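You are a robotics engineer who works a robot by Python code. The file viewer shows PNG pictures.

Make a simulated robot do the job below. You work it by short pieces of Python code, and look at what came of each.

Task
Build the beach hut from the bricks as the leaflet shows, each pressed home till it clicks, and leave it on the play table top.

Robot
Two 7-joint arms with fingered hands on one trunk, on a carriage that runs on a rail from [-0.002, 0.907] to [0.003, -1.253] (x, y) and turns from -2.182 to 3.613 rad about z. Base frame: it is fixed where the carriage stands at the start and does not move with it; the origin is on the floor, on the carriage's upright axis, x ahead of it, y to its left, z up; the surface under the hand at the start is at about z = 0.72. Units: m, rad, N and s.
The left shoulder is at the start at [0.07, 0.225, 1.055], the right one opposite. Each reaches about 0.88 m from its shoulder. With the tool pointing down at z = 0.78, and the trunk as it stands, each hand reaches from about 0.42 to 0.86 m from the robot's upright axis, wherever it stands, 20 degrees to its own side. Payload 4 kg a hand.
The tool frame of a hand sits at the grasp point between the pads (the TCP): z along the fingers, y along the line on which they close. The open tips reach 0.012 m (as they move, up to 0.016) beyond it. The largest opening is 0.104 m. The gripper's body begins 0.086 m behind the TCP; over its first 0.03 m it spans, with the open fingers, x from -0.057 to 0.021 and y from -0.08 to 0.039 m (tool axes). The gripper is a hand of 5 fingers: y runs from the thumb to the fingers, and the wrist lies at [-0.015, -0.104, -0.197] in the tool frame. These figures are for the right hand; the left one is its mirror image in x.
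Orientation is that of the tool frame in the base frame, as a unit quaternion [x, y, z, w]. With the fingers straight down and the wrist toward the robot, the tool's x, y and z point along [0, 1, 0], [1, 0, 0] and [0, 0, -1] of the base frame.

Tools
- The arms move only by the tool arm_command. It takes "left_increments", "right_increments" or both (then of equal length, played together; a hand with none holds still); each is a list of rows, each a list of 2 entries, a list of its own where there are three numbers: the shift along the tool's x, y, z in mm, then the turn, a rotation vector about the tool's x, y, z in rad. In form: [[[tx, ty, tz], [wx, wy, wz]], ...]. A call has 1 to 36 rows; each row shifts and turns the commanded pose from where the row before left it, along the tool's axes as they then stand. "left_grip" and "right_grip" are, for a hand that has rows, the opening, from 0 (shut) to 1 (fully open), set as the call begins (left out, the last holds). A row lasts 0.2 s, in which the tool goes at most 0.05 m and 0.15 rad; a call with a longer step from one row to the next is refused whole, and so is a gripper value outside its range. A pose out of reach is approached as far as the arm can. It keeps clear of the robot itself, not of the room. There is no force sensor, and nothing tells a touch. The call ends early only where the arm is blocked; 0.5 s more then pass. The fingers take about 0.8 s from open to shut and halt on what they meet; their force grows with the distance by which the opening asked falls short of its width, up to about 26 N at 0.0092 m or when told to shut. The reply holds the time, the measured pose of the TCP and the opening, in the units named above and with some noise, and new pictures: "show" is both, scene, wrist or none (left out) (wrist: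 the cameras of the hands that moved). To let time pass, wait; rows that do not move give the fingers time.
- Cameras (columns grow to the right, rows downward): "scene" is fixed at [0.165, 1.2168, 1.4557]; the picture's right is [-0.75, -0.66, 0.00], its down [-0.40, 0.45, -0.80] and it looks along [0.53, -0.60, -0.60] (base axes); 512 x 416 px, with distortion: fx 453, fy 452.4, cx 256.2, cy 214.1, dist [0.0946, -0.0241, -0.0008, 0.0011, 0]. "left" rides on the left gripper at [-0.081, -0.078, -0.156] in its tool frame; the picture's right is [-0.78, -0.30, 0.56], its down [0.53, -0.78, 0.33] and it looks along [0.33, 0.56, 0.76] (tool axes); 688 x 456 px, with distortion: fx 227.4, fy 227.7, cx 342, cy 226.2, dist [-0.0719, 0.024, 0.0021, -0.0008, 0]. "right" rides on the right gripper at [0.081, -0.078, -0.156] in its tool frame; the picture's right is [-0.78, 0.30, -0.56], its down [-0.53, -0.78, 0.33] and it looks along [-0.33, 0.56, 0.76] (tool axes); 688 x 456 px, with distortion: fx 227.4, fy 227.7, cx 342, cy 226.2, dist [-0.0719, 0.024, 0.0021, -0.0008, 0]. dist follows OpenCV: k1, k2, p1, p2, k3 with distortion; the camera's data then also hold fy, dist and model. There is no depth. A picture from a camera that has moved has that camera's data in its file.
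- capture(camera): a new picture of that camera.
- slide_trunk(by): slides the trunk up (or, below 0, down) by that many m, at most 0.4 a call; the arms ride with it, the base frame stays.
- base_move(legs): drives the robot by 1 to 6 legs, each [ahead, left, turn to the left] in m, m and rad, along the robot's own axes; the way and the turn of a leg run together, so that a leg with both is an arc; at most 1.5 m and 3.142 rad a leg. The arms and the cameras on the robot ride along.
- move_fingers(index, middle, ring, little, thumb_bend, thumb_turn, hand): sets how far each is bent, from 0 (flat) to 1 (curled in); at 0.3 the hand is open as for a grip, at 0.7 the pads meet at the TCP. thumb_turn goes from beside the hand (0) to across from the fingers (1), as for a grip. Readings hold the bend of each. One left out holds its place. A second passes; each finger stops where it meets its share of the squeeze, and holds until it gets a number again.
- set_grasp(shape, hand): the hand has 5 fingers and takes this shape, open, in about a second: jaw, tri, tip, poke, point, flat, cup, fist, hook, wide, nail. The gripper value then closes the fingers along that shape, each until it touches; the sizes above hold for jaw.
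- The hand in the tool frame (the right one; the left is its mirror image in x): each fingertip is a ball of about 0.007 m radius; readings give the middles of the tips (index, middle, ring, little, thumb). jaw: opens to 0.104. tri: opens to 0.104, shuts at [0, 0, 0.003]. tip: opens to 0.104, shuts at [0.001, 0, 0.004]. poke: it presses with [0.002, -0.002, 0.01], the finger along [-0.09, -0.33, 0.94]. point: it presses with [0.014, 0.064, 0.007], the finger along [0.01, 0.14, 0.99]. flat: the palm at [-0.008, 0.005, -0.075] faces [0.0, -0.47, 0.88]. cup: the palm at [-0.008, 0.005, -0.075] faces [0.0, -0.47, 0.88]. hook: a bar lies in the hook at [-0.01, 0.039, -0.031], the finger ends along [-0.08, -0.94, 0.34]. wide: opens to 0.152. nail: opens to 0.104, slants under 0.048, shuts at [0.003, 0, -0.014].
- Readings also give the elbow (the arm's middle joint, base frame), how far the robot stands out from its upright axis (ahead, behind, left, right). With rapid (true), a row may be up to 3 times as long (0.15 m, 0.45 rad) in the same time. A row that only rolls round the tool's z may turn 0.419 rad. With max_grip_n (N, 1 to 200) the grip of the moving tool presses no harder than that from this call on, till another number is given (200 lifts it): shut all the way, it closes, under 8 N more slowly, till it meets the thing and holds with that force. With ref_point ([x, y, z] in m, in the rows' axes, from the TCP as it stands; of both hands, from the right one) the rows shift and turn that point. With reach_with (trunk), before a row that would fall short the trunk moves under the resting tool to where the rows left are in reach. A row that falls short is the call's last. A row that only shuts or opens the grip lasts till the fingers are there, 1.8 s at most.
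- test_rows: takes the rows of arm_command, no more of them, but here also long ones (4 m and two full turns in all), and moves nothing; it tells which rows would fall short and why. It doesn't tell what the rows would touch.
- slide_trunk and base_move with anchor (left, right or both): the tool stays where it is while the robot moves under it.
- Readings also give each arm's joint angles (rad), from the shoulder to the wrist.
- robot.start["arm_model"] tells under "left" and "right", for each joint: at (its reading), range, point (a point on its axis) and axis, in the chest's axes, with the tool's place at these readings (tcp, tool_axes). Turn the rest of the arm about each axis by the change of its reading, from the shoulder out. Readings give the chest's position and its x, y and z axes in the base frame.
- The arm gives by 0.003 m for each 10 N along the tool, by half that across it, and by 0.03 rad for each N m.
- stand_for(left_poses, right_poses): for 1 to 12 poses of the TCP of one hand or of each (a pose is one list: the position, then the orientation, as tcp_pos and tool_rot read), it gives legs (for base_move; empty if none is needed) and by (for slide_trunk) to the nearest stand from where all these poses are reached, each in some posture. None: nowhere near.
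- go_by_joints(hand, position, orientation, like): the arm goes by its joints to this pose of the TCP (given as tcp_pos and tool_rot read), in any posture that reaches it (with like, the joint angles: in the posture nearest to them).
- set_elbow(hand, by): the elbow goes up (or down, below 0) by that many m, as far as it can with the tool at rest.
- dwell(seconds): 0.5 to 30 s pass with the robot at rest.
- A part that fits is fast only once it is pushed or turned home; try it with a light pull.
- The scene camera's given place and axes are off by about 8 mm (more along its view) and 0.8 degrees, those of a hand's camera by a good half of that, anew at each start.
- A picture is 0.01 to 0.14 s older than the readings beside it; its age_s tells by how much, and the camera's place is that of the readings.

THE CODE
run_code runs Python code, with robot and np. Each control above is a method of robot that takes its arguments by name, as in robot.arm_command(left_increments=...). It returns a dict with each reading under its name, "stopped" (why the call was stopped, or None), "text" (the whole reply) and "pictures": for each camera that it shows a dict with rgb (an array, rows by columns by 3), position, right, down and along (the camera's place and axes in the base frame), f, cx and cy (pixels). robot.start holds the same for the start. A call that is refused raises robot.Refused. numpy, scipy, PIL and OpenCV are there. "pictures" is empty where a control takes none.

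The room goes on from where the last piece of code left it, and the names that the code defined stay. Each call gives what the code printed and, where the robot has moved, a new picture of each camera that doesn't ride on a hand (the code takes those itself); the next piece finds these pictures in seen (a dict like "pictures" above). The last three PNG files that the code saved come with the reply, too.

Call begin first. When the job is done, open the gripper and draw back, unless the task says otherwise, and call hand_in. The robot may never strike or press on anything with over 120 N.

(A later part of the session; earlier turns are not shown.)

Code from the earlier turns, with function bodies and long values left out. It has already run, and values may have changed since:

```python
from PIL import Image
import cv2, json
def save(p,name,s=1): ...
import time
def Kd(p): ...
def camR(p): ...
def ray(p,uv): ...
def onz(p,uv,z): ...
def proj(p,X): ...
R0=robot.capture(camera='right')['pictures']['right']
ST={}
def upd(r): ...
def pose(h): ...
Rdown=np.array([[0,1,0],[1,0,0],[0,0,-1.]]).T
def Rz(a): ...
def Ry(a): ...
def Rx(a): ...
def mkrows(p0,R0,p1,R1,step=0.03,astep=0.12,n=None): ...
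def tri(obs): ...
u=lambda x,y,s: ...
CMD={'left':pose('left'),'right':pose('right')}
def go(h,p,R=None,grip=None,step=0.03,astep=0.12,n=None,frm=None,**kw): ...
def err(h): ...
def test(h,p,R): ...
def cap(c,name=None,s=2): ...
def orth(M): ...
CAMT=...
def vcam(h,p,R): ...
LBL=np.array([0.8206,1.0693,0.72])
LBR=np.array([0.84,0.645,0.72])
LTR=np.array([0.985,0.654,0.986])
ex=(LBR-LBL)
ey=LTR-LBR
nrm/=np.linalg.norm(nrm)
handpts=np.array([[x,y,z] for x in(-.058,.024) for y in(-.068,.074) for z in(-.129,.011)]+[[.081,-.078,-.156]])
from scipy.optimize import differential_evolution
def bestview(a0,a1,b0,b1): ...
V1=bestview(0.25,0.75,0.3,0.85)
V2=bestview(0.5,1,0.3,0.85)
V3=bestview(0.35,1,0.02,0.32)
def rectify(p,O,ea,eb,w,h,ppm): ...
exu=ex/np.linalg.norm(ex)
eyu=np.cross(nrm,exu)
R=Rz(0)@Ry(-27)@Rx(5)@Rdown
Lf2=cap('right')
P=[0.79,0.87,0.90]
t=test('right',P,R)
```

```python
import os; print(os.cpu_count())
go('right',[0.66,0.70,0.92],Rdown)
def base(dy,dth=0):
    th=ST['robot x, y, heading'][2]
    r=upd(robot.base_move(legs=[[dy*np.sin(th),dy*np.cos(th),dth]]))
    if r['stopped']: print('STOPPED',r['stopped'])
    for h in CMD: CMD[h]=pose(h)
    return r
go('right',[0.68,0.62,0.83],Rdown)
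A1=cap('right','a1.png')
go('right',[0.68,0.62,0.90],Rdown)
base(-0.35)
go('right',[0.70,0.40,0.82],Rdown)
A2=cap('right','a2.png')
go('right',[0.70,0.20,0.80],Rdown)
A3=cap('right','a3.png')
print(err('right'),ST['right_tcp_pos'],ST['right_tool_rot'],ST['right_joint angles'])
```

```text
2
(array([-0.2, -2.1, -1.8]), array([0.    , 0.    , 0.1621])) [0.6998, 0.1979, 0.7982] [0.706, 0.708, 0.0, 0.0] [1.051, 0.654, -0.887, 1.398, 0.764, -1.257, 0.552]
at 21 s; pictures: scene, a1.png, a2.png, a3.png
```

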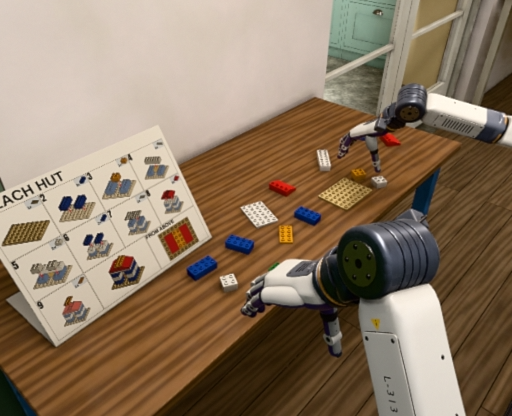

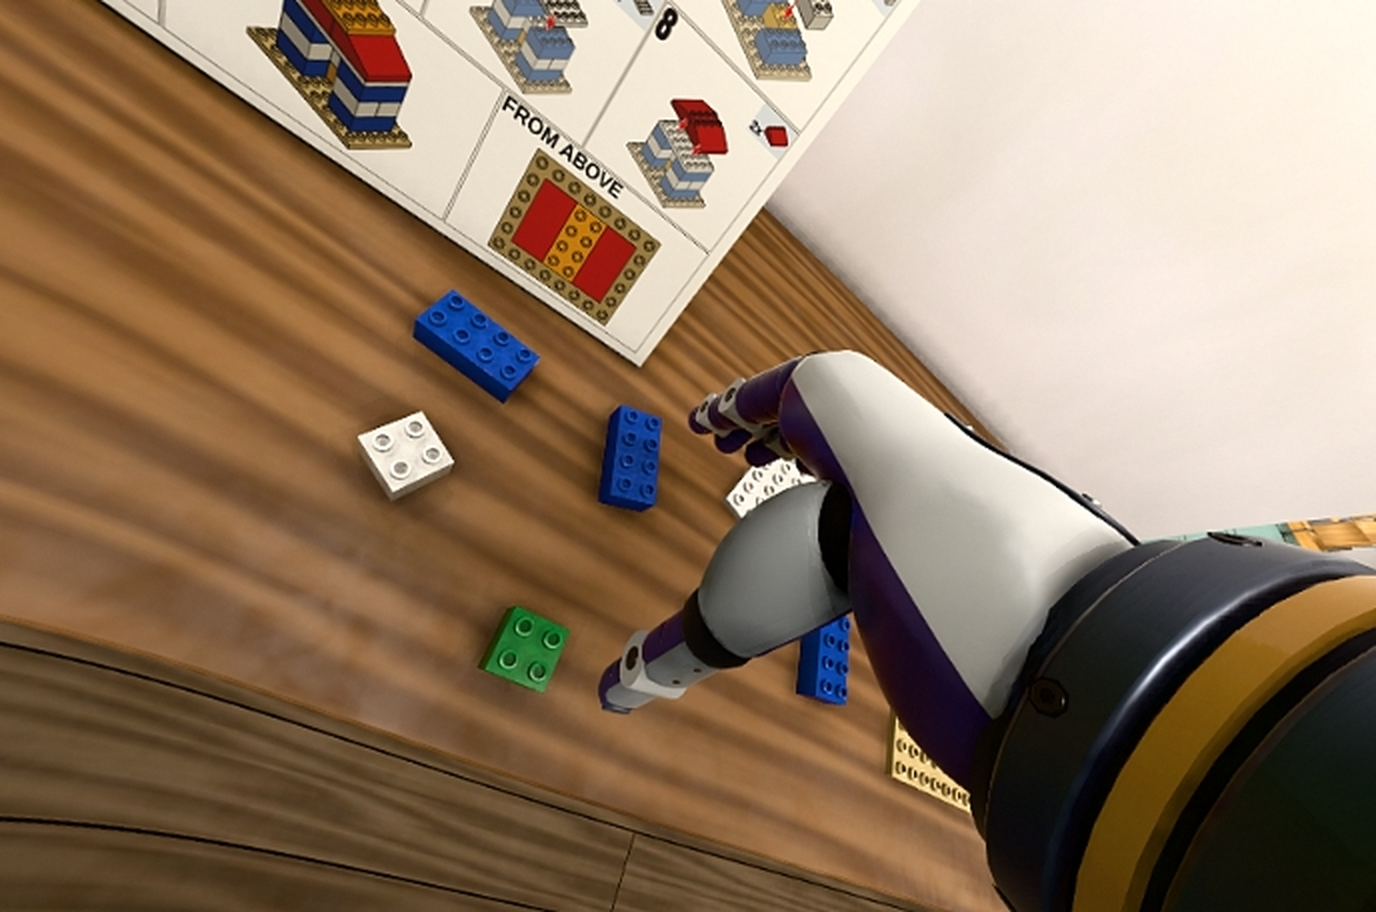

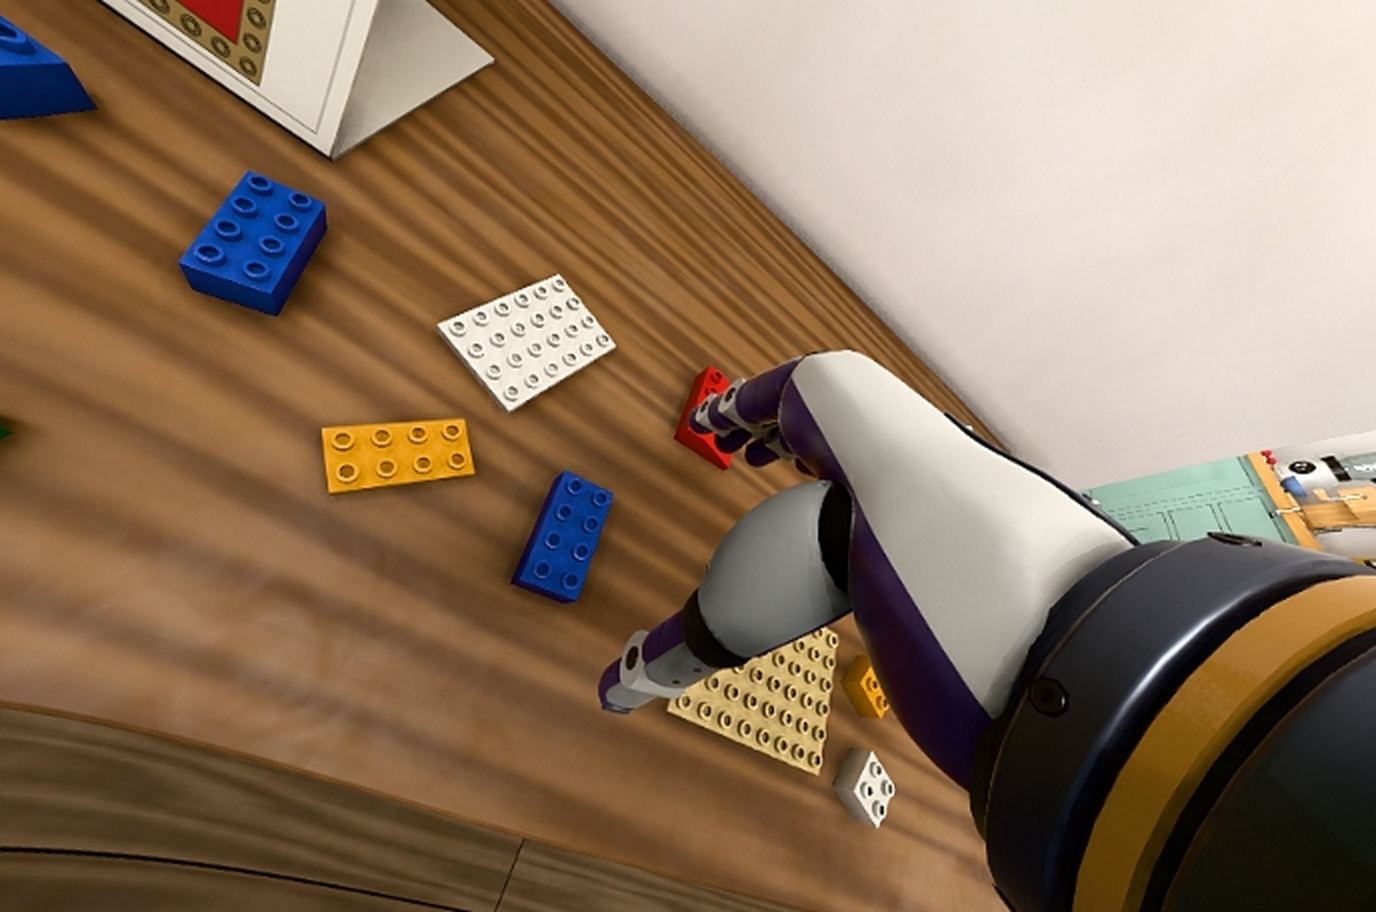

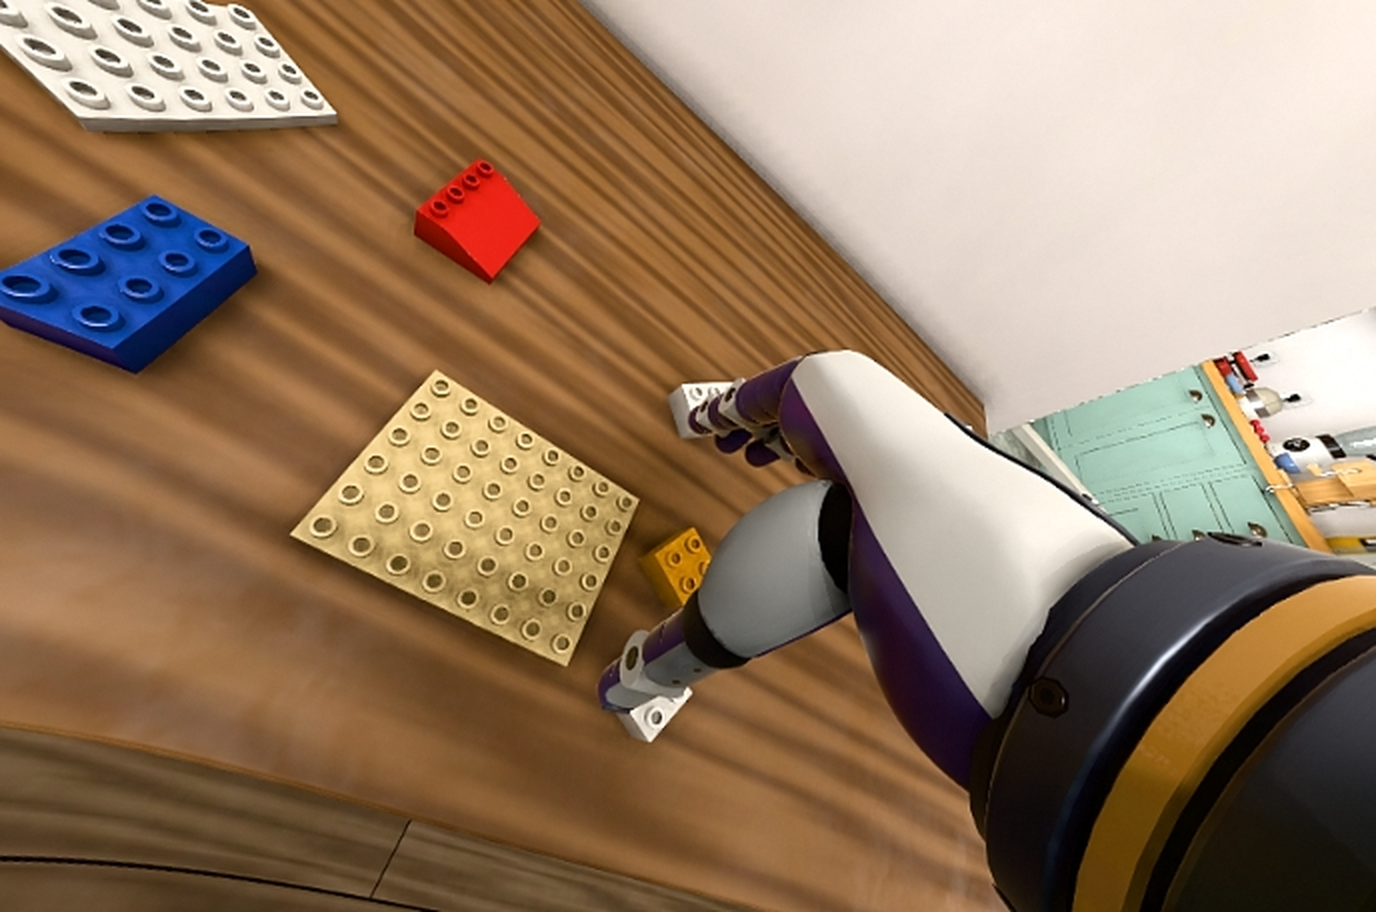

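```python
for i in range(4):
    r=robot.capture(camera='right'); p=r['pictures']['right']; print(p['position'],p['along'],p['rgb'].astype(float).mean())
print(r['text'], r['taken'])
Z=[[[0,0,0],[0,0,0]]]
for i in range(6):
    r=upd(robot.arm_command(right_increments=Z,show='wrist')); print(r['t'],r['right_tcp_pos'],r['right_tool_rot'],r['pictures']['right']['position'],r['pictures']['right']['along'])
for i in range(4):
    r=upd(robot.dwell(seconds=0.5)); print(r['t'],r['right_tcp_pos'],r['right_tool_rot'])
a=cap('right')['rgb'].astype(float); b=cap('right')['rgb'].astype(float); print((a-b).std())
Image.fromarray(A3['rgb'][60:340,0:330]).resize((1320,1120),Image.BICUBIC).save('z.png')
```

```text
[0.6204 0.2793 0.9554] [ 0.5579 -0.3341 -0.7597] 112.86989579083367
[0.6204 0.2793 0.9554] [ 0.5579 -0.3341 -0.7597] 106.46533833979328
[0.6204 0.2793 0.9554] [ 0.5579 -0.3341 -0.7597] 126.56232787637698
[0.6204 0.2793 0.9554] [ 0.5579 -0.3341 -0.7597] 127.57001393988848
taken 
21.4 [0.6998, 0.1979, 0.7983] [0.706, 0.708, 0.0, 0.0] [0.6204 0.2793 0.9555] [ 0.558  -0.3342 -0.7596]
21.7 [0.6999, 0.1979, 0.7984] [0.706, 0.708, 0.0, 0.0] [0.6204 0.2793 0.9556] [ 0.5581 -0.334  -0.7596]
22.0 [0.6999, 0.1979, 0.7984] [0.706, 0.708, 0.0, 0.0] [0.6205 0.2793 0.9556] [ 0.5581 -0.334  -0.7596]
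22.3 [0.6999, 0.1979, 0.7984] [0.706, 0.708, 0.0, 0.0] [0.6205 0.2793 0.9556] [ 0.558  -0.3341 -0.7596]
22.6 [0.6999, 0.1978, 0.7983] [0.706, 0.708, 0.0, 0.0] [0.6205 0.2793 0.9555] [ 0.558  -0.3341 -0.7596]
22.9 [0.6999, 0.1978, 0.7983] [0.706, 0.708, 0.0, 0.0] [0.6205 0.2793 0.9555] [ 0.558  -0.3341 -0.7596]
23.4 [0.6999, 0.1978, 0.7983] [0.706, 0.708, 0.0, 0.0]
23.9 [0.6999, 0.1979, 0.7983] [0.706, 0.708, 0.0, 0.0]
24.4 [0.6999, 0.1979, 0.7983] [0.706, 0.708, 0.0, 0.0]
24.9 [0.6999, 0.1978, 0.7983] [0.706, 0.708, 0.0, 0.0]
7.900767419845967
at 25 s; pictures: scene, z.png
```

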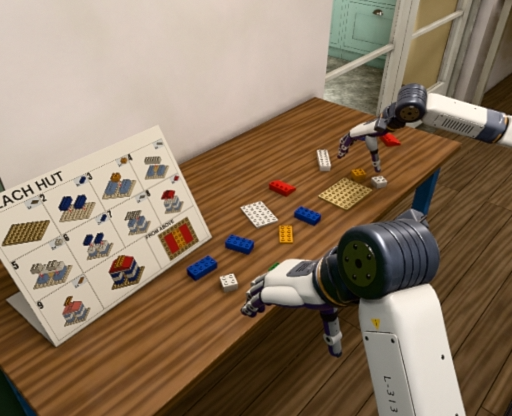

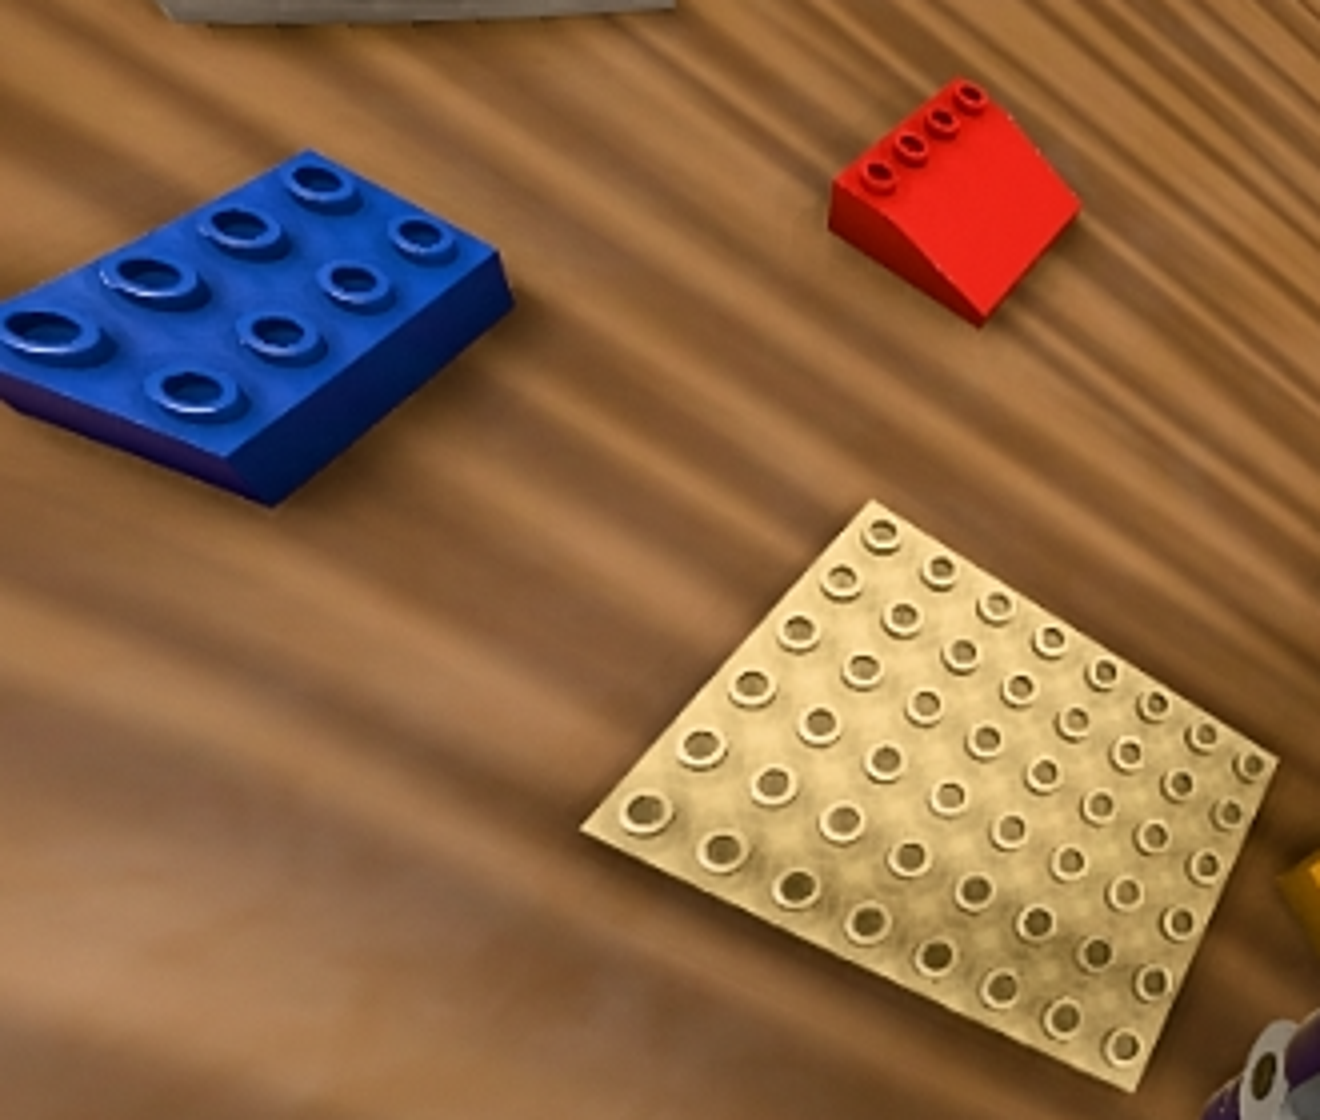

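```python
src=r'''
import numpy as np, cv2
from scipy.spatial.transform import Rotation as Rot
from scipy import ndimage as ndi
DIM=dict(p=0.016,gap=0.0002,hb=0.0192,hp=0.0064,hs=0.0036,ro=0.0047,ri=0.003,lip=0.003)
SS=3
_rays={}
def allrays(p):
    key=(p['f'],p['rgb'].shape)
    if key not in _rays:
        H,W=p['rgb'].shape[:2]
        K=np.array([[p['f'],0,p['cx']],[0,p['fy'],p['cy']],[0,0,1.]])
        xs=(np.arange(W*SS)+.5)/SS-.5; ys=(np.arange(H*SS)+.5)/SS-.5
        X,Y=np.meshgrid(xs,ys)
        # rotated-grid style jitter
        X=X+((np.arange(H*SS)%SS-(SS-1)/2)/SS/SS)[:,None]; Y=Y-((np.arange(W*SS)%SS-(SS-1)/2)/SS/SS)[None,:]
        n=cv2.undistortPointsIter(np.stack([X,Y],-1).reshape(-1,1,2),K,np.array(p['dist'],float),None,None,(3,20,1e-7)).reshape(H*SS,W*SS,2)
        _rays[key]=n.astype(np.float32)
    return _rays[key]
def projc(p,c):
    d=p['dist']; x=c[:,0]/c[:,2]; y=c[:,1]/c[:,2]; r2=x*x+y*y
    f=1+d[0]*r2+d[1]*r2*r2
    return np.c_[p['f']*(x*f+2*d[2]*x*y+d[3]*(r2+2*x*x))+p['cx'],p['fy']*(y*f+d[2]*(r2+2*y*y)+2*d[3]*x*y)+p['cy']]
def mkT(R,t):
    T=np.eye(4);T[:3,:3]=R;T[:3,3]=t;return T
def expT(x):
    return mkT(Rot.from_rotvec(x[3:]).as_matrix(),x[:3])
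def logT(T):
    return np.r_[T[:3,3],Rot.from_matrix(T[:3,:3]).as_rotvec()]
inv=np.linalg.inv
def app(T,X): return np.asarray(X)@T[:3,:3].T+T[:3,3]
def geom(spec):
    kind,nx,ny=spec[:3]; D=DIM
    a=nx*D['p']/2-D['gap']/2; b=ny*D['p']/2-D['gap']/2; h=D['hp'] if kind=='plate' else D['hb']
    return a,b,h
def corners(spec,top=True):
    a,b,h=geom(spec)
    return np.array([[x,y,z] for x in(-a,0,a) for y in(-b,0,b) for z in(0,h+DIM['hs'])])
def edges(spec):
    a,b,h=geom(spec); D=DIM
    if spec[0]=='slope': prof=[(-a,0),(-a,h),(-a+D['p'],h),(a,D['lip']),(a,0)]
    else: prof=[(-a,0),(-a,h),(a,h),(a,0)]
    E=[]
    for i in range(len(prof)):
        (x0,z0),(x1,z1)=prof[i],prof[(i+1)%len(prof)]
        E+= [([x0,-b,z0],[x1,-b,z1]),([x0,b,z0],[x1,b,z1]),([x0,-b,z0],[x0,b,z0])]
    return E
NL=12
def cast(spec,T,n):
    kind,nx,ny=spec[:3]; D=DIM; a,b,h=geom(spec)
    Ti=inv(T).astype(np.float32); o=Ti[:3,3]
    d=[Ti[i,0]*n[...,0]+Ti[i,1]*n[...,1]+Ti[i,2] for i in range(3)]
    pl=[((0,0,1),h),((1,0,0),a),((-1,0,0),a),((0,1,0),b),((0,-1,0),b),((0,0,-1),0)]
    if kind=='slope':
        s=(h-D['lip'])/(2*a-D['p']); pl.append(((s,0,1),s*a+D['lip']))
    tin=np.full(d[0].shape,-1e9,np.float32); tout=np.full(d[0].shape,1e9,np.float32); lab=np.zeros(d[0].shape,np.int16)
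    for k,(N,c) in enumerate(pl):
        den=sum(np.float32(N[i])*d[i] for i in range(3) if N[i]!=0); num=np.float32(c-np.dot(N,o))
        with np.errstate(divide='ignore',invalid='ignore'): t=num/den
        if num<0:
            t=np.where(den<0,t,np.float32(1e9)); m=t>tin; lab[m]=k; tin=np.maximum(tin,t)
        else:
            tout=np.where(den>0,np.minimum(tout,t),tout)
    hit=(tin<tout)&(tin>0)&(tin<5)
    dep=np.where(hit,tin,np.float32(9)); lab[~hit]=-1
    t1=(np.float32(h+D['hs'])-o[2])/d[2]; t0=(np.float32(h)-o[2])/d[2]
    P=np.float32(D['p']); tm=(t0+t1)/2
    ix=np.clip(np.round((o[0]+tm*d[0])/P+(nx-1)/2),0,0 if kind=='slope' else nx-1); iy=np.clip(np.round((o[1]+tm*d[1])/P+(ny-1)/2),0,ny-1)
    qx=o[0]+t1*d[0]-(ix-(nx-1)/2)*P; qy=o[1]+t1*d[1]-(iy-(ny-1)/2)*P
    A=d[0]**2+d[1]**2+1e-12; B=qx*d[0]+qy*d[1]; r2=qx*qx+qy*qy; dt=t0-t1
    ro,ri=np.float32(D['ro']),np.float32(D['ri'])
    ok=t1>0
    ring=(r2<=ro*ro)&(r2>ri*ri)&ok; inner=(r2<=ri*ri)&ok
    disc=B*B-A*(r2-ro*ro); so=(-B-np.sqrt(np.maximum(disc,0)))/A
    wall=(r2>ro*ro)&(disc>0)&(so>0)&(so<dt)&ok
    si=(-B+np.sqrt(np.maximum(B*B-A*(r2-ri*ri),0)))/A
    iw=inner&(si<dt); fl=inner&~iw
    lab[ring]=7; lab[wall]=8; lab[iw]=9; lab[fl]=10
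    dep=np.where(ring|inner,t1,np.where(wall,t1+so,dep))
    s=np.where(wall,so,si); wm=wall|iw; rr=np.where(wall,ro,ri)
    return lab,dep,np.where(wm,(qx+s*d[0])/rr,0),np.where(wm,(qy+s*d[1])/rr,0)
def bbox(p,pts,m):
    H,W=p['rgb'].shape[:2]
    pts=pts[pts[:,2]>0.02]
    if len(pts)==0: return (0,0,0,0)
    uv=projc(p,pts)
    return (int(np.clip(uv[:,0].min()-m,0,W)),int(np.clip(uv[:,1].min()-m,0,H)),int(np.clip(uv[:,0].max()+m+1,0,W)),int(np.clip(uv[:,1].max()+m+1,0,H)))
def render(p,parts,roi):
    """parts: (spec,Tcam_obj,moving)"""
    x0,y0,x1,y1=roi; n=allrays(p)[y0*SS:y1*SS,x0*SS:x1*SS]
    sh=n.shape[:2]; L=np.full(sh,-1,np.int32); Dp=np.full(sh,9,np.float32); NX=np.zeros(sh,np.float32); NY=NX.copy(); MV=np.zeros(sh,bool)
    for i,(spec,T,mv) in enumerate(parts):
        b=bbox(p,app(T,corners(spec)),3); b=(max(b[0],x0)-x0,max(b[1],y0)-y0,min(b[2],x1)-x0,min(b[3],y1)-y0)
        if b[2]<=b[0] or b[3]<=b[1]: continue
        s=(slice(b[1]*SS,b[3]*SS),slice(b[0]*SS,b[2]*SS))
        lab,dep,nx,ny=cast(spec,T,n[s]); m=(lab>=0)&(dep<Dp[s])
        L[s][m]=lab[m]+i*NL; Dp[s][m]=dep[m]; NX[s][m]=nx[m]; NY[s][m]=ny[m]; MV[s][m]=mv
    return L,Dp,NX,NY,MV,n
def feats(L,NX,NY):
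    H,W=L.shape[0]//SS,L.shape[1]//SS
    cnt=np.bincount(L.ravel()+1); us=np.nonzero(cnt[1:]>=12)[0]
    lut=np.full(len(cnt),len(us)); lut[us+1]=np.arange(len(us)); K=len(us)+1
    idx=((np.arange(H*SS)//SS)[:,None]*W+(np.arange(W*SS)//SS)[None,:])*K+lut[L+1]
    F=np.bincount(idx.ravel(),minlength=H*W*K).reshape(H,W,K)[...,:-1]
    w=[k for k,l in enumerate(us) if l%NL in(8,9)]
    out=[F]
    if w:
        for N in(NX,NY): out.append(np.bincount(idx.ravel(),weights=N.ravel(),minlength=H*W*K).reshape(H,W,K)[...,w])
    return (np.concatenate(out,-1)/SS**2).astype(np.float32)
def gb(a,s):
    if a.ndim==3 and a.shape[2]>400: return np.concatenate([gb(a[...,:400],s),gb(a[...,400:],s)],-1)
    o=cv2.GaussianBlur(np.ascontiguousarray(a),(0,0),s,borderType=cv2.BORDER_REPLICATE)
    return o.reshape(a.shape)
def fit(p,T,group,fixed=(),mask=None,prior=None,sched=(2.5,2.5,1.5,1.5,1.5,.8,.8,.8,.5,.5,.5,.5),psf=0.45,basis=None):
    """T: camera<-group. group: [(spec,Tgroup_obj)]. fixed: [(spec,Tcam_obj)]. prior: 6 sigmas in the group frame (about the start)."""
    Tinit=T.copy(); rgb=p['rgb'].astype(np.float32)
    if prior is None: prior=[.02,.02,.02,.3,.3,.3]
    Pm=np.diag(1/np.array(prior,float)**2)
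    for sg in sched:
        pts=np.concatenate([app(T@To,corners(s)) for s,To in group]); roi=bbox(p,pts,int(8+3*sg))
        x0,y0,x1,y1=roi
        if x1-x0<8 or y1-y0<8: return None
        L,Dp,NX,NY,MV,n=render(p,[(s,T@To,True) for s,To in group]+[(s,Tc,False) for s,Tc in fixed],roi)
        F=feats(L,NX,NY); I=rgb[y0:y1,x0:x1]
        if F.shape[2]==0: return None
        H,W=I.shape[:2]
        valid=np.ones((H,W),np.float32) if mask is None else (~mask[y0:y1,x0:x1]).astype(np.float32)
        F0=gb(F,psf); s2=2.2*sg+1
        v1=gb(valid,sg)[...,None]+1e-4; v2=gb(valid,s2)[...,None]+1e-4
        bp=lambda a:gb(a*valid[...,None],sg)/v1-gb(a*valid[...,None],s2)/v2
        Fb=bp(F0); Ib=bp(I)
        mv=MV.reshape(H,SS,W,SS).any((1,3))
        if mv.sum()<20: return None
        dist,(iy,ix)=ndi.distance_transform_edt(~mv,return_indices=True)
        sel=(dist<=1.5+sg*1.5)&(valid>0)
        fx=((L>=0)&~MV).reshape(H,SS,W,SS).any((1,3))
        dz=np.where(MV,Dp,9).reshape(H,SS,W,SS).min((1,3))
        dfx=np.where((L>=0)&~MV,Dp,9).reshape(H,SS,W,SS).min((1,3))
        dz=dz[iy,ix]
        if fx.any():
            occ=ndi.minimum_filter(dfx,size=int(3+2*round(sg)))<dz-0.001
            sel&=~occ
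        if sel.sum()<30: return None
        A=Fb[sel].astype(np.float64); y=Ib[sel].astype(np.float64); w=np.ones(len(y))
        for it in range(3):
            Aw=A*w[:,None]; C=np.linalg.solve(Aw.T@A+1e-3*np.eye(A.shape[1]),Aw.T@y); r=y-A@C
            e=np.sqrt((r**2).sum(1)); sc=np.median(e)*2.5+1e-6; w=1/(1+(e/sc)**2)
        M=F0@C.astype(np.float32)
        k=np.array([[1,-8,0,8,-1]],np.float32)/12
        gx=cv2.filter2D(M,-1,k,borderType=cv2.BORDER_REPLICATE); gy=cv2.filter2D(M,-1,k.T,borderType=cv2.BORDER_REPLICATE)
        gx=bp(gx)[sel]; gy=bp(gy)[sel]
        nn=n[SS//2::SS,SS//2::SS][sel]; Xc=np.c_[nn,np.ones(len(nn))]*dz[sel][:,None]; Xo=app(inv(T),Xc); u0=projc(p,Xc)
        J=[]
        for j in range(6):
            dx=np.zeros(6); dx[j]=1e-5; du=(projc(p,app(T@expT(dx),Xo))-u0)/1e-5
            J.append(-(gx*du[:,:1]+gy*du[:,1:]))
        J=np.stack(J,-1)
        s2n=(w*e**2).sum()/w.sum()/3; infl=12*(sg/0.5)**2
        Hs=np.einsum('n,nci,ncj->ij',w,J,J)/s2n/infl; g=np.einsum('n,nci,nc->i',w,J,r)/s2n/infl
        xp=logT(inv(Tinit)@T)
        dx=np.linalg.solve(Hs+Pm,g-Pm@xp)
        T=T@expT(dx*1.15)
    r2=1-(w*e**2).sum()/(w*(y**2).sum(1)).sum()
    return dict(T=T,H=Hs,r2=r2,last=dx,roi=roi,model=M,sel=sel,sse=float((e**2).mean()),sig=np.sqrt(np.diag(inv(Hs+Pm))))
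def overlay(p,parts,roi=None,s=5,m=12,both=True):
    if roi is None: roi=bbox(p,np.concatenate([app(T,corners(sp)) for sp,T in parts]),m)
    x0,y0,x1,y1=roi
    im=cv2.resize(p['rgb'][y0:y1,x0:x1],None,fx=s,fy=s,interpolation=cv2.INTER_CUBIC); raw=im.copy()
    L,Dp,_,_,_,_=render(p,[(sp,T,True) for sp,T in parts],roi)
    L=np.where(np.isin(L%NL,(9,10))&(L>=0),L//NL*NL+9,L)
    L=cv2.resize(L.astype(np.float32),(im.shape[1],im.shape[0]),interpolation=cv2.INTER_NEAREST_EXACT)
    e=(L!=np.roll(L,1,0))|(L!=np.roll(L,1,1)); im[e]=(0,255,0)
    return np.concatenate([raw,im],1) if both else im
'''
open('bk.py','w').write(src); exec(src)
def Tcam_given(p): return mkT(camR(p),p['position'])
def Tw(x,y,z,yaw): return mkT(Rz(yaw),[x,y,z])
BASE=('plate',6,8)
Tb=Tw(0.696,0.2595,0.7185,0)
t0=time.time()
f=fit(A3,inv(Tcam_given(A3))@Tb,[(BASE,np.eye(4))],sched=(3,3,3,2.5,2.5,1.5,1.5,1.5,.8,.8,.8,.5,.5,.5,.5))
print(time.time()-t0,f['r2'],f['last'],f['sig']*1000,logT(Tcam_given(A3)@f['T']))
Image.fromarray(overlay(A3,[(BASE,f['T'])],s=4)).save('o.png')
```

```text
3.2813119888305664 0.9214327524940212 [-0.     -0.      0.      0.0001  0.0001 -0.    ] [0.0128 0.0073 0.0308 0.6312 0.6245 0.1866] [ 0.6926  0.2609  0.723  -0.0073 -0.0119 -0.0103]
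at 25 s; pictures: o.png
```

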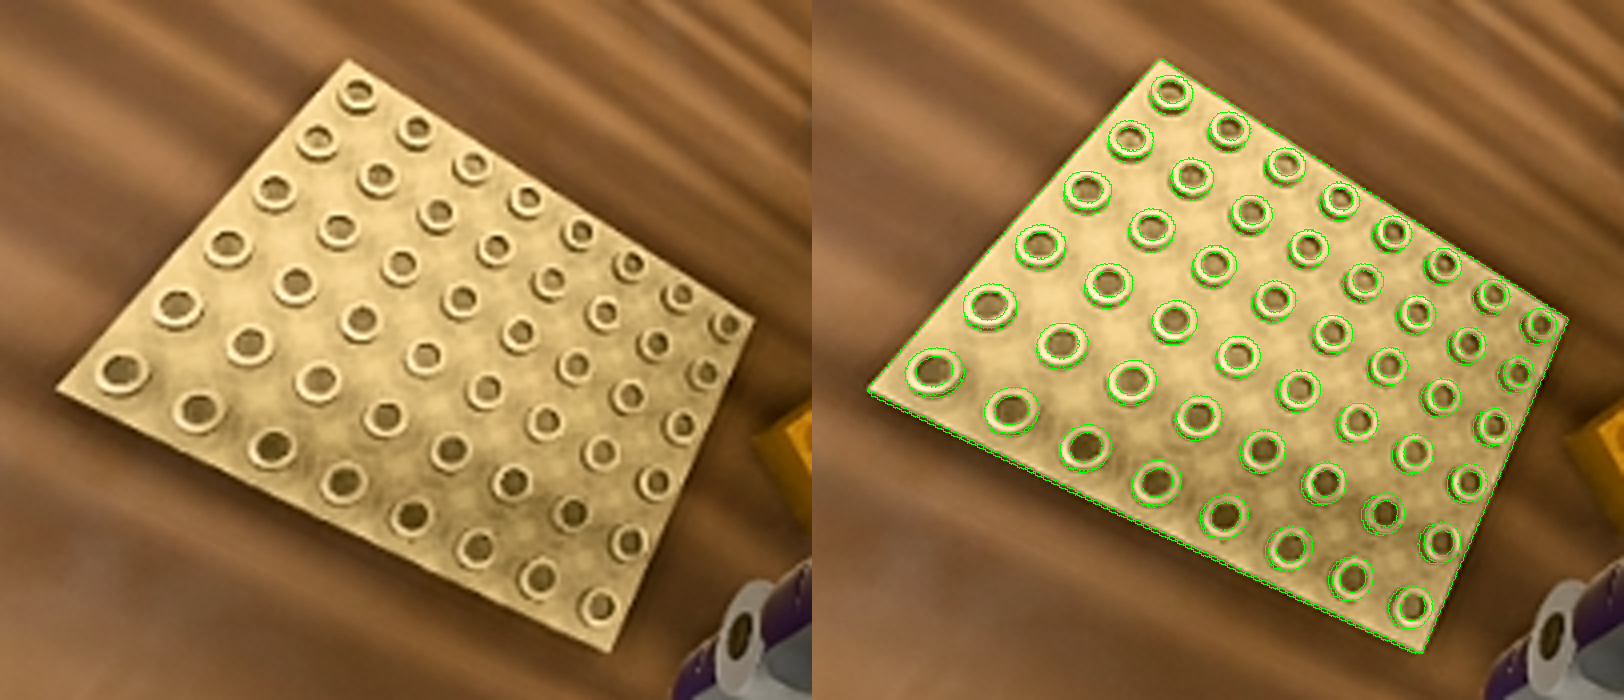

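```python
def polymask(polys,s=2):
    m=np.zeros((456,688),np.uint8)
    for P in polys: cv2.fillPoly(m,[np.round(np.array(P)/s).astype(np.int32)],1)
    return m>0
HM=ndi.binary_dilation(polymask([[(686,415),(700,398),(735,378),(800,352),(850,347),(945,408),(1040,465),(1140,540),(1230,530),(1376,570),(1376,912),(1000,912),(965,790),(900,720),(850,620),(750,665),(690,692),(625,718),(595,700),(605,660),(635,628),(695,588),(715,540),(780,490),(820,478),(760,470),(720,452)]]),iterations=3)
def shot(h='right',name=None):
    r=upd(robot.arm_command(**{h+'_increments':[[[0,0,0],[0,0,0]]]*2},show='wrist'))
    p=r['pictures'][h]; p['st']={k:v for k,v in r.items() if k not in('pictures','text')}
    if name: save(p,name,2)
    return p
CAL=[]
B0=np.array([0.693,0.261,0.73])
views=[(0,0,0,(0,-.06,.075)),(0,0,0,(-.05,-.06,.07)),(0,0,0,(-.10,-.02,.07)),(0,0,0,(.03,-.12,.10)),
       (30,0,0,(.02,-.06,.075)),(60,0,0,(.05,-.04,.075)),(90,0,0,(.06,0,.075)),(30,0,20,(0,-.08,.09)),(0,-25,0,(0,-.07,.08)),(0,15,0,(-.03,-.07,.09)),(-30,0,-15,(-.05,-.05,.09)),(-45,0,0,(-.06,-.03,.075)),(-80,0,0,(-.08,0,.075))]
for yaw,pit,rol,d in views:
    R=Rz(yaw)@Ry(pit)@Rx(rol)@Rdown; P=B0+d
    t=test('right',P,R)
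    if not t.startswith('every'): print(yaw,pit,rol,t); continue
    go('right',P,R); p=shot(); CAL.append(p); print(yaw,pit,rol,*err('right'),ST['right_joint angles'],ST['right_elbow'],ST['chest position'])
Image.fromarray(np.concatenate([np.concatenate([cv2.resize(CAL[min(i*4+j,len(CAL)-1)]['rgb'],(344,228)) for j in range(4)],1) for i in range(4)],0)).save('m.png')
```

```text
0 0 0 [ 0.5 -2.8 -0.5] [0.     0.     0.1621] [1.045, 0.67, -0.883, 1.436, 0.766, -1.278, 0.567] [0.314, 0.0352, 0.9316] [-0.0019, 0.4563, 1.0554]
0 0 0 [-0.1 -2.2  0.7] [0.     0.     0.1621] [0.956, 0.773, -0.86, 1.66, 0.756, -1.325, 0.667] [0.2864, 0.0016, 0.9199] [-0.0018, 0.4563, 1.0554]
0 0 0 [-0.9 -2.9 -0.1] [0.     0.     0.1621] [0.911, 0.794, -0.887, 1.878, 0.702, -1.424, 0.833] [0.2733, -0.0012, 0.9133] [-0.0004, 0.4554, 1.0561]
0 0 0 [-0.4 -3.4 -0.9] [-0.081   0.081   0.1621] [1.115, 0.681, -0.831, 1.244, 0.852, -1.239, 0.367] [0.3169, 0.0315, 0.9487] [-0.0005, 0.4554, 1.0561]
30 0 0 [-0.9 -3.1 -1.1] [ 0.2557 -0.0153  0.155 ] [1.101, 0.632, -0.841, 1.175, 1.166, -1.157, -0.192] [0.3273, 0.0461, 0.9379] [-0.0004, 0.4558, 1.0549]
60 0 0 [-0.5 -3.4 -0.8] [-0.1107  0.0297  0.2036] [1.299, 0.37, -0.801, 0.55, 1.421, -1.33, -1.047] [0.3835, 0.122, 0.9836] [-0.0005, 0.4558, 1.0549]
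90 0 0 right hand would fall short: row 2, 3, 4 (row 2: the arm is stretched; short by 0.009 m and 0.122 rad; no clear posture reaches the last pose from here; it does with the tool turned by [0.0, -0.524, 0.0] rad about the base axes; with reach_with the robot looks for a place from which the rows are in reach)
right fingertips at the last pose, as now bent (base frame): [[0.747, 0.316, 0.801], [0.764, 0.317, 0.8], [0.781, 0.317, 0.804], [0.796, 0.315, 0.823], [0.753, 0.199, 0.802]]
30 0 20 [-1.4 -2.9 -1.4] [-0.187   0.032   0.2286] [1.115, 0.642, -0.731, 0.974, 1.487, -1.295, -0.319] [0.3286, 0.0387, 0.9461] [-0.0015, 0.4562, 1.0534]
0 -25 0 [-0.2 -2.2  0.2] [-0.0702 -0.0049  0.3166] [0.742, 0.773, -0.724, 1.716, 0.34, -0.948, 0.773] [0.2513, 0.0019, 0.8787] [-0.0015, 0.4562, 1.0534]
0 15 0 [ 1.2 -2.3  0. ] [ 0.1395  0.1143 -0.1818] [1.117, 0.609, -0.819, 1.311, 0.894, -1.555, 0.45] [0.335, 0.0489, 0.9416] [-0.0016, 0.4569, 1.0562]
-30 0 -15 [ 0.2 -1.7  0.6] [0.2497 0.1497 0.23  ] [1.114, 0.518, -0.995, 1.518, 0.424, -1.855, 1.042] [0.3475, 0.0751, 0.9343] [-0.0016, 0.457, 1.0562]
-45 0 0 [-0.9 -3.  -0.6] [0.1679 0.1936 0.178 ] [0.99, 0.51, -0.876, 1.613, 0.372, -1.878, 1.382] [0.3288, 0.081, 0.9023] [-0.0015, 0.4569, 1.0562]
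-80 0 0 [-0.2 -2.3  0.6] [-0.02    0.2284 -0.0158] [1.391, 0.433, -1.464, 1.405, 0.918, -2.016, 2.248] [0.3817, 0.1074, 1.0031] [-0.0008, 0.4567, 1.0591]
at 48 s; pictures: scene, m.png
```

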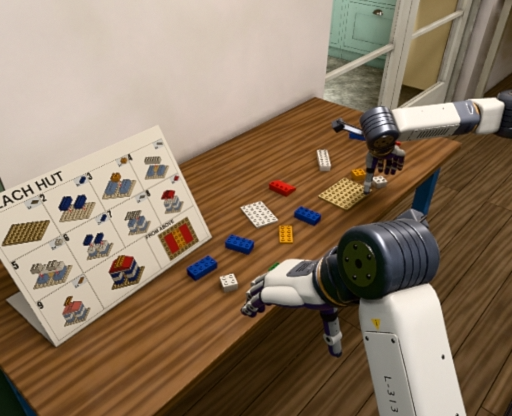

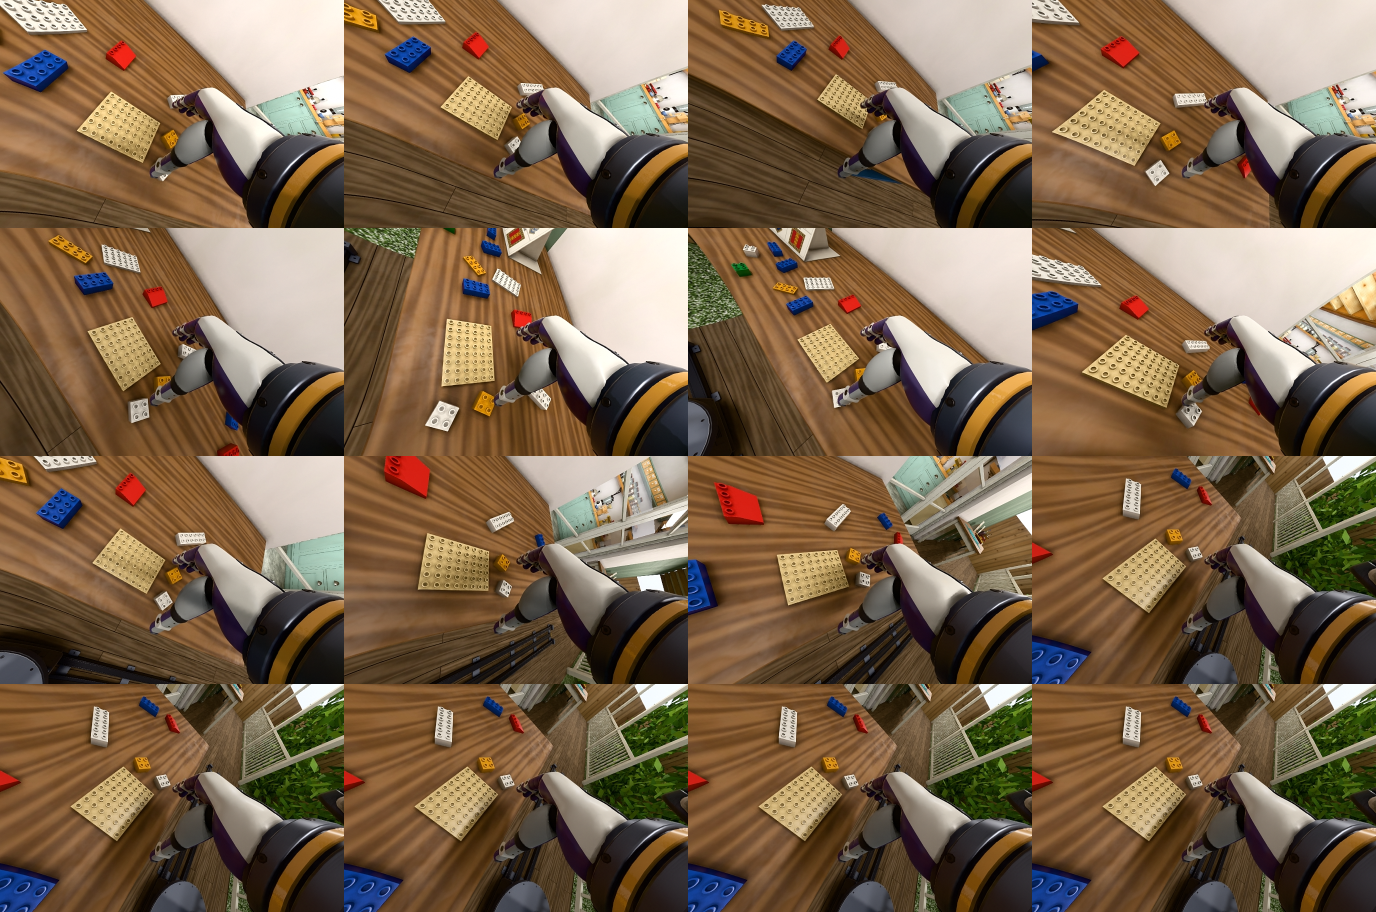

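```python
go('right',[0.66,0.22,0.84],Rdown)
from scipy.optimize import least_squares
Tb=Tcam_given(A3)@f['T']; Tb=Tw(0.6935,0.2605,0.7225,-0.5)
CF=[]
for p in CAL:
    g=fit(p,inv(Tcam_given(p))@Tb,[(BASE,np.eye(4))],mask=HM,sched=(3,3,3,2.5,2.5,1.5,1.5,1.5,.8,.8,.8,.5,.5,.5,.5))
    CF.append(g); x=logT(Tcam_given(p)@g['T']); print(round(g['r2'],3),x[:3]*1000,np.degrees(x[3:]),g['sig']*1000)
def res(x,scale=False):
    X=expT(x[:6]); B=expT(x[6:12]); out=[]
    for p,g in zip(CAL,CF):
        T=g['T'].copy(); T[:3,3]*=(1+x[12]) if scale else 1
        e=logT(inv(B)@Tcam_given(p)@X@T); out.append(e/np.array([.0004]*3+[.003]*3))
    return np.concatenate(out)
for sc in(False,True):
    o=least_squares(res,np.r_[np.zeros(6),logT(Tb),0],args=(sc,)); print(o.x[:3]*1000,np.degrees(o.x[3:6]),o.x[6:9],np.degrees(o.x[9:12]),o.x[12])
    print(o.fun.reshape(-1,6)*np.array([.4]*3+[.172]*3))
```

```text
0.921 [693.9563 261.9226 722.9313] [-0.5609 -0.5749 -0.5526] [0.0151 0.0081 0.0348 0.6627 0.6446 0.2055]
0.937 [693.0371 260.6203 722.1304] [-0.4798 -0.4251 -0.5173] [0.0288 0.0101 0.0459 0.6181 0.5428 0.2909]
0.946 [693.7337 261.0724 723.8426] [-0.6009 -0.4551 -0.4962] [0.0611 0.021  0.0716 0.7966 0.6296 0.5104]
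0.928 [695.2224 260.9726 722.3034] [-0.6907 -0.5035 -0.6281] [0.0078 0.0103 0.0337 0.5506 0.5755 0.1419]
0.932 [691.6613 261.2013 723.2272] [-0.218  -0.7788 -0.54  ] [0.0155 0.0107 0.0362 0.6298 0.5791 0.2142]
0.932 [691.5236 259.4131 723.4247] [ 0.2601 -0.7094 -0.5078] [0.0121 0.0148 0.0391 0.5838 0.6613 0.1931]
0.938 [693.4733 258.7562 725.1547] [-0.2905 -0.5485 -0.6058] [0.0226 0.0294 0.067  0.7403 0.8028 0.2858]
0.95 [692.1396 261.5348 722.7403] [-0.4051 -0.5025 -0.8378] [0.0177 0.0061 0.0228 0.3183 0.2872 0.1775]
0.908 [694.4317 260.9768 722.3569] [-0.5811 -0.5547 -0.3885] [0.0178 0.0109 0.0515 1.054  1.0755 0.2787]
0.91 [695.2121 261.2255 722.1645] [-0.5332 -0.0766 -0.5567] [0.016  0.0161 0.0391 0.5336 0.6364 0.2038]
0.913 [696.9461 260.5675 723.4606] [-0.5661 -0.019  -0.5907] [0.0177 0.0163 0.0453 0.6271 0.7616 0.2349]
0.922 [698.0536 258.3104 722.1502] [-0.5084  0.5919 -0.6268] [0.0108 0.0163 0.0396 0.5431 0.718  0.1986]
[4.3226 3.1393 5.1377] [ 0.0741 -0.8071 -0.0146] [0.6941 0.2577 0.7197] [ 0.1077 -0.0833 -0.2456] 0.0
[[ 0.1047  0.5459 -0.0395 -0.0293 -0.1082  0.0119]
 [-0.7856 -0.5383 -1.1692  0.0518  0.0419  0.0464]
 [ 0.1429  0.1994 -0.2373 -0.0701  0.0118  0.0693]
 [ 0.864  -0.2864  0.213  -0.1596 -0.0374 -0.0629]
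 [-0.4252  0.5015  0.1864  0.036  -0.0464  0.0298]
 [ 0.6726  0.0896  0.4177  0.1405  0.1192  0.0572]
 [ 0.3463 -0.2615  0.7765  0.03    0.0741  0.0676]
 [-0.5298 -0.0757  0.4737 -0.0701 -0.0374 -0.0307]
 [-0.4328 -0.0431 -0.7846  0.0133 -0.0917 -0.0001]
 [-0.9234 -0.2317  0.4512  0.1382  0.0813 -0.1004]
 [ 0.4964  0.2204  0.3951  0.0495 -0.1181 -0.027 ]
 [ 0.47   -0.1202 -0.6828 -0.1301  0.1109 -0.0612]]
[4.5192 3.2736 4.1335] [ 0.0673 -0.7976 -0.0118] [0.6941 0.2577 0.719 ] [ 0.1011 -0.0837 -0.2546] 0.006416602879198851
[[-0.0446  0.5018 -0.0017 -0.0305 -0.1086  0.0119]
 [-0.6188 -0.5887 -1.1028  0.0505  0.0415  0.0464]
 [ 0.6333 -0.1089 -0.1639 -0.0714  0.0113  0.0692]
 [ 0.5267  0.0624  0.0831 -0.1609 -0.0378 -0.0629]
 [-0.4842  0.4575  0.2228  0.0362 -0.0505  0.0297]
 [ 0.618   0.026   0.4558  0.1438  0.1124  0.0572]
 [ 0.3784 -0.1219  0.5937  0.0286  0.0726  0.0678]
 [-0.6042 -0.0517  0.443  -0.0668 -0.0377 -0.0332]
 [-0.4363 -0.0259 -0.8116  0.0099 -0.0921  0.0022]
 [-0.9557 -0.2505  0.4996  0.1364  0.0829 -0.0999]
 [ 0.4686  0.1925  0.4339  0.0499 -0.1127 -0.0271]
 [ 0.5188 -0.0927 -0.652  -0.1257  0.1189 -0.0613]]
at 51 s; pictures: scene
```

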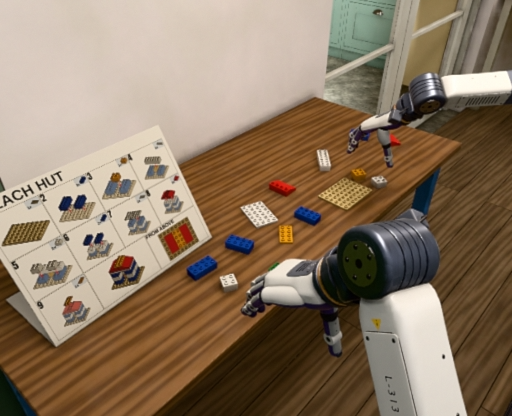

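```python
o=least_squares(res,np.r_[np.zeros(6),logT(Tb),0],args=(False,)); XC={'right':expT(o.x[:6]),'left':np.eye(4)}
ZT=0.7197
def Tcam(p,h='right'): return Tcam_given(p)@XC[h]
def corr(p,h='right'):
    T=Tcam(p,h); d=dict(p); d.update(position=T[:3,3],right=T[:3,0],down=T[:3,1],along=T[:3,2]); return d
def init2(p,c0,c1,z,s=2):
    # two opposite ends (mid points) of the part's top along its local x
    a,b=onz(corr(p),[u(*c0,s),u(*c1,s)],z); m=(a+b)/2; d=b-a
    return Tw(m[0],m[1],ZT,np.degrees(np.arctan2(d[1],d[0])))
FULL=(3,3,3,2.5,2.5,1.5,1.5,1.5,.8,.8,.8,.5,.5,.5,.5)
def fitw(p,T,spec,h='right',mask=HM,prior=(.02,.02,.001,.004,.004,.3),fixed=(),sched=FULL):
    C=Tcam(p,h); grp=[(spec,np.eye(4))] if isinstance(spec,tuple) else spec
    g=fit(p,inv(C)@T,grp,mask=mask,prior=prior,sched=sched,fixed=fixed)
    g['W']=C@g['T']; return g
def desc(T):
    e=Rot.from_matrix(T[:3,:3]).as_euler('ZYX',degrees=True); return 'xyz %.1f %.1f %.1f yaw %.2f tilt %.2f %.2f'%(*(T[:3,3]*1000),e[0],e[2],e[1])
SPEC=dict(blueA=('brick',4,2),blueB=('brick',4,2),blueC=('brick',4,2),blueD=('brick',4,2),wA=('brick',2,2),wB=('brick',2,2),green=('brick',2,2),orange=('brick',2,2),w26=('brick',6,2),wpl=('plate',6,4),ypl=('plate',4,2),redA=('slope',3,4),redB=('slope',3,4))
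OBJ={}
hb=ZT+.0192;hp=ZT+.0064
ini={'blueA':(A1,(434,308),(521,375),hb),'blueB':(A1,(641,411),(634,508),hb),'wA':(A1,(372,457),(438,435),hb),'green':(A1,(497,637),(558,660),hb),
     'blueC':(A2,(591,480),(549,592),hb),'wpl':(A2,(472,366),(589,310),hp),'ypl':(A2,(326,460),(471,446),hp)}
ims=[]
for k,(p,c0,c1,z) in ini.items():
    g=fitw(p,init2(p,c0,c1,z),SPEC[k]); OBJ[k]=g['W']; print(k,round(g['r2'],3),desc(g['W']))
    ims.append(overlay(p,[(SPEC[k],g['T'])],s=5))
def montage(ims,W=1600):
    rows=[];cur=[];w=0
    for im in ims:
        if w+im.shape[1]>W and cur: rows.append(cur);cur=[];w=0
        cur.append(im);w+=im.shape[1]
    rows.append(cur); W=max(sum(i.shape[1] for i in r) for r in rows)
    out=np.zeros((sum(max(i.shape[0] for i in r) for r in rows),W,3),np.uint8);y=0
    for r in rows:
        x=0
        for i in r: out[y:y+i.shape[0],x:x+i.shape[1]]=i;x+=i.shape[1]
        y+=max(i.shape[0] for i in r)
    return Image.fromarray(out)
montage(ims,1900).save('m.png')
```

```text
blueA 0.859 xyz 764.7 739.2 719.8 yaw -94.50 tilt 0.22 -0.08
blueB 0.831 xyz 758.6 622.4 719.9 yaw -161.33 tilt -0.06 0.12
wA 0.964 xyz 685.4 731.8 719.7 yaw -27.75 tilt 0.26 -0.08
green 0.787 xyz 627.7 630.4 719.6 yaw -88.61 tilt -0.12 0.11
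blueC 0.829 xyz 705.0 420.2 719.9 yaw -173.97 tilt -0.05 -0.13
wpl 0.961 xyz 809.3 495.5 720.4 yaw -20.09 tilt -0.08 0.39
ypl 0.916 xyz 702.4 512.4 719.7 yaw -48.59 tilt -0.05 0.09
at 51 s; pictures: none, as the robot has not moved
```

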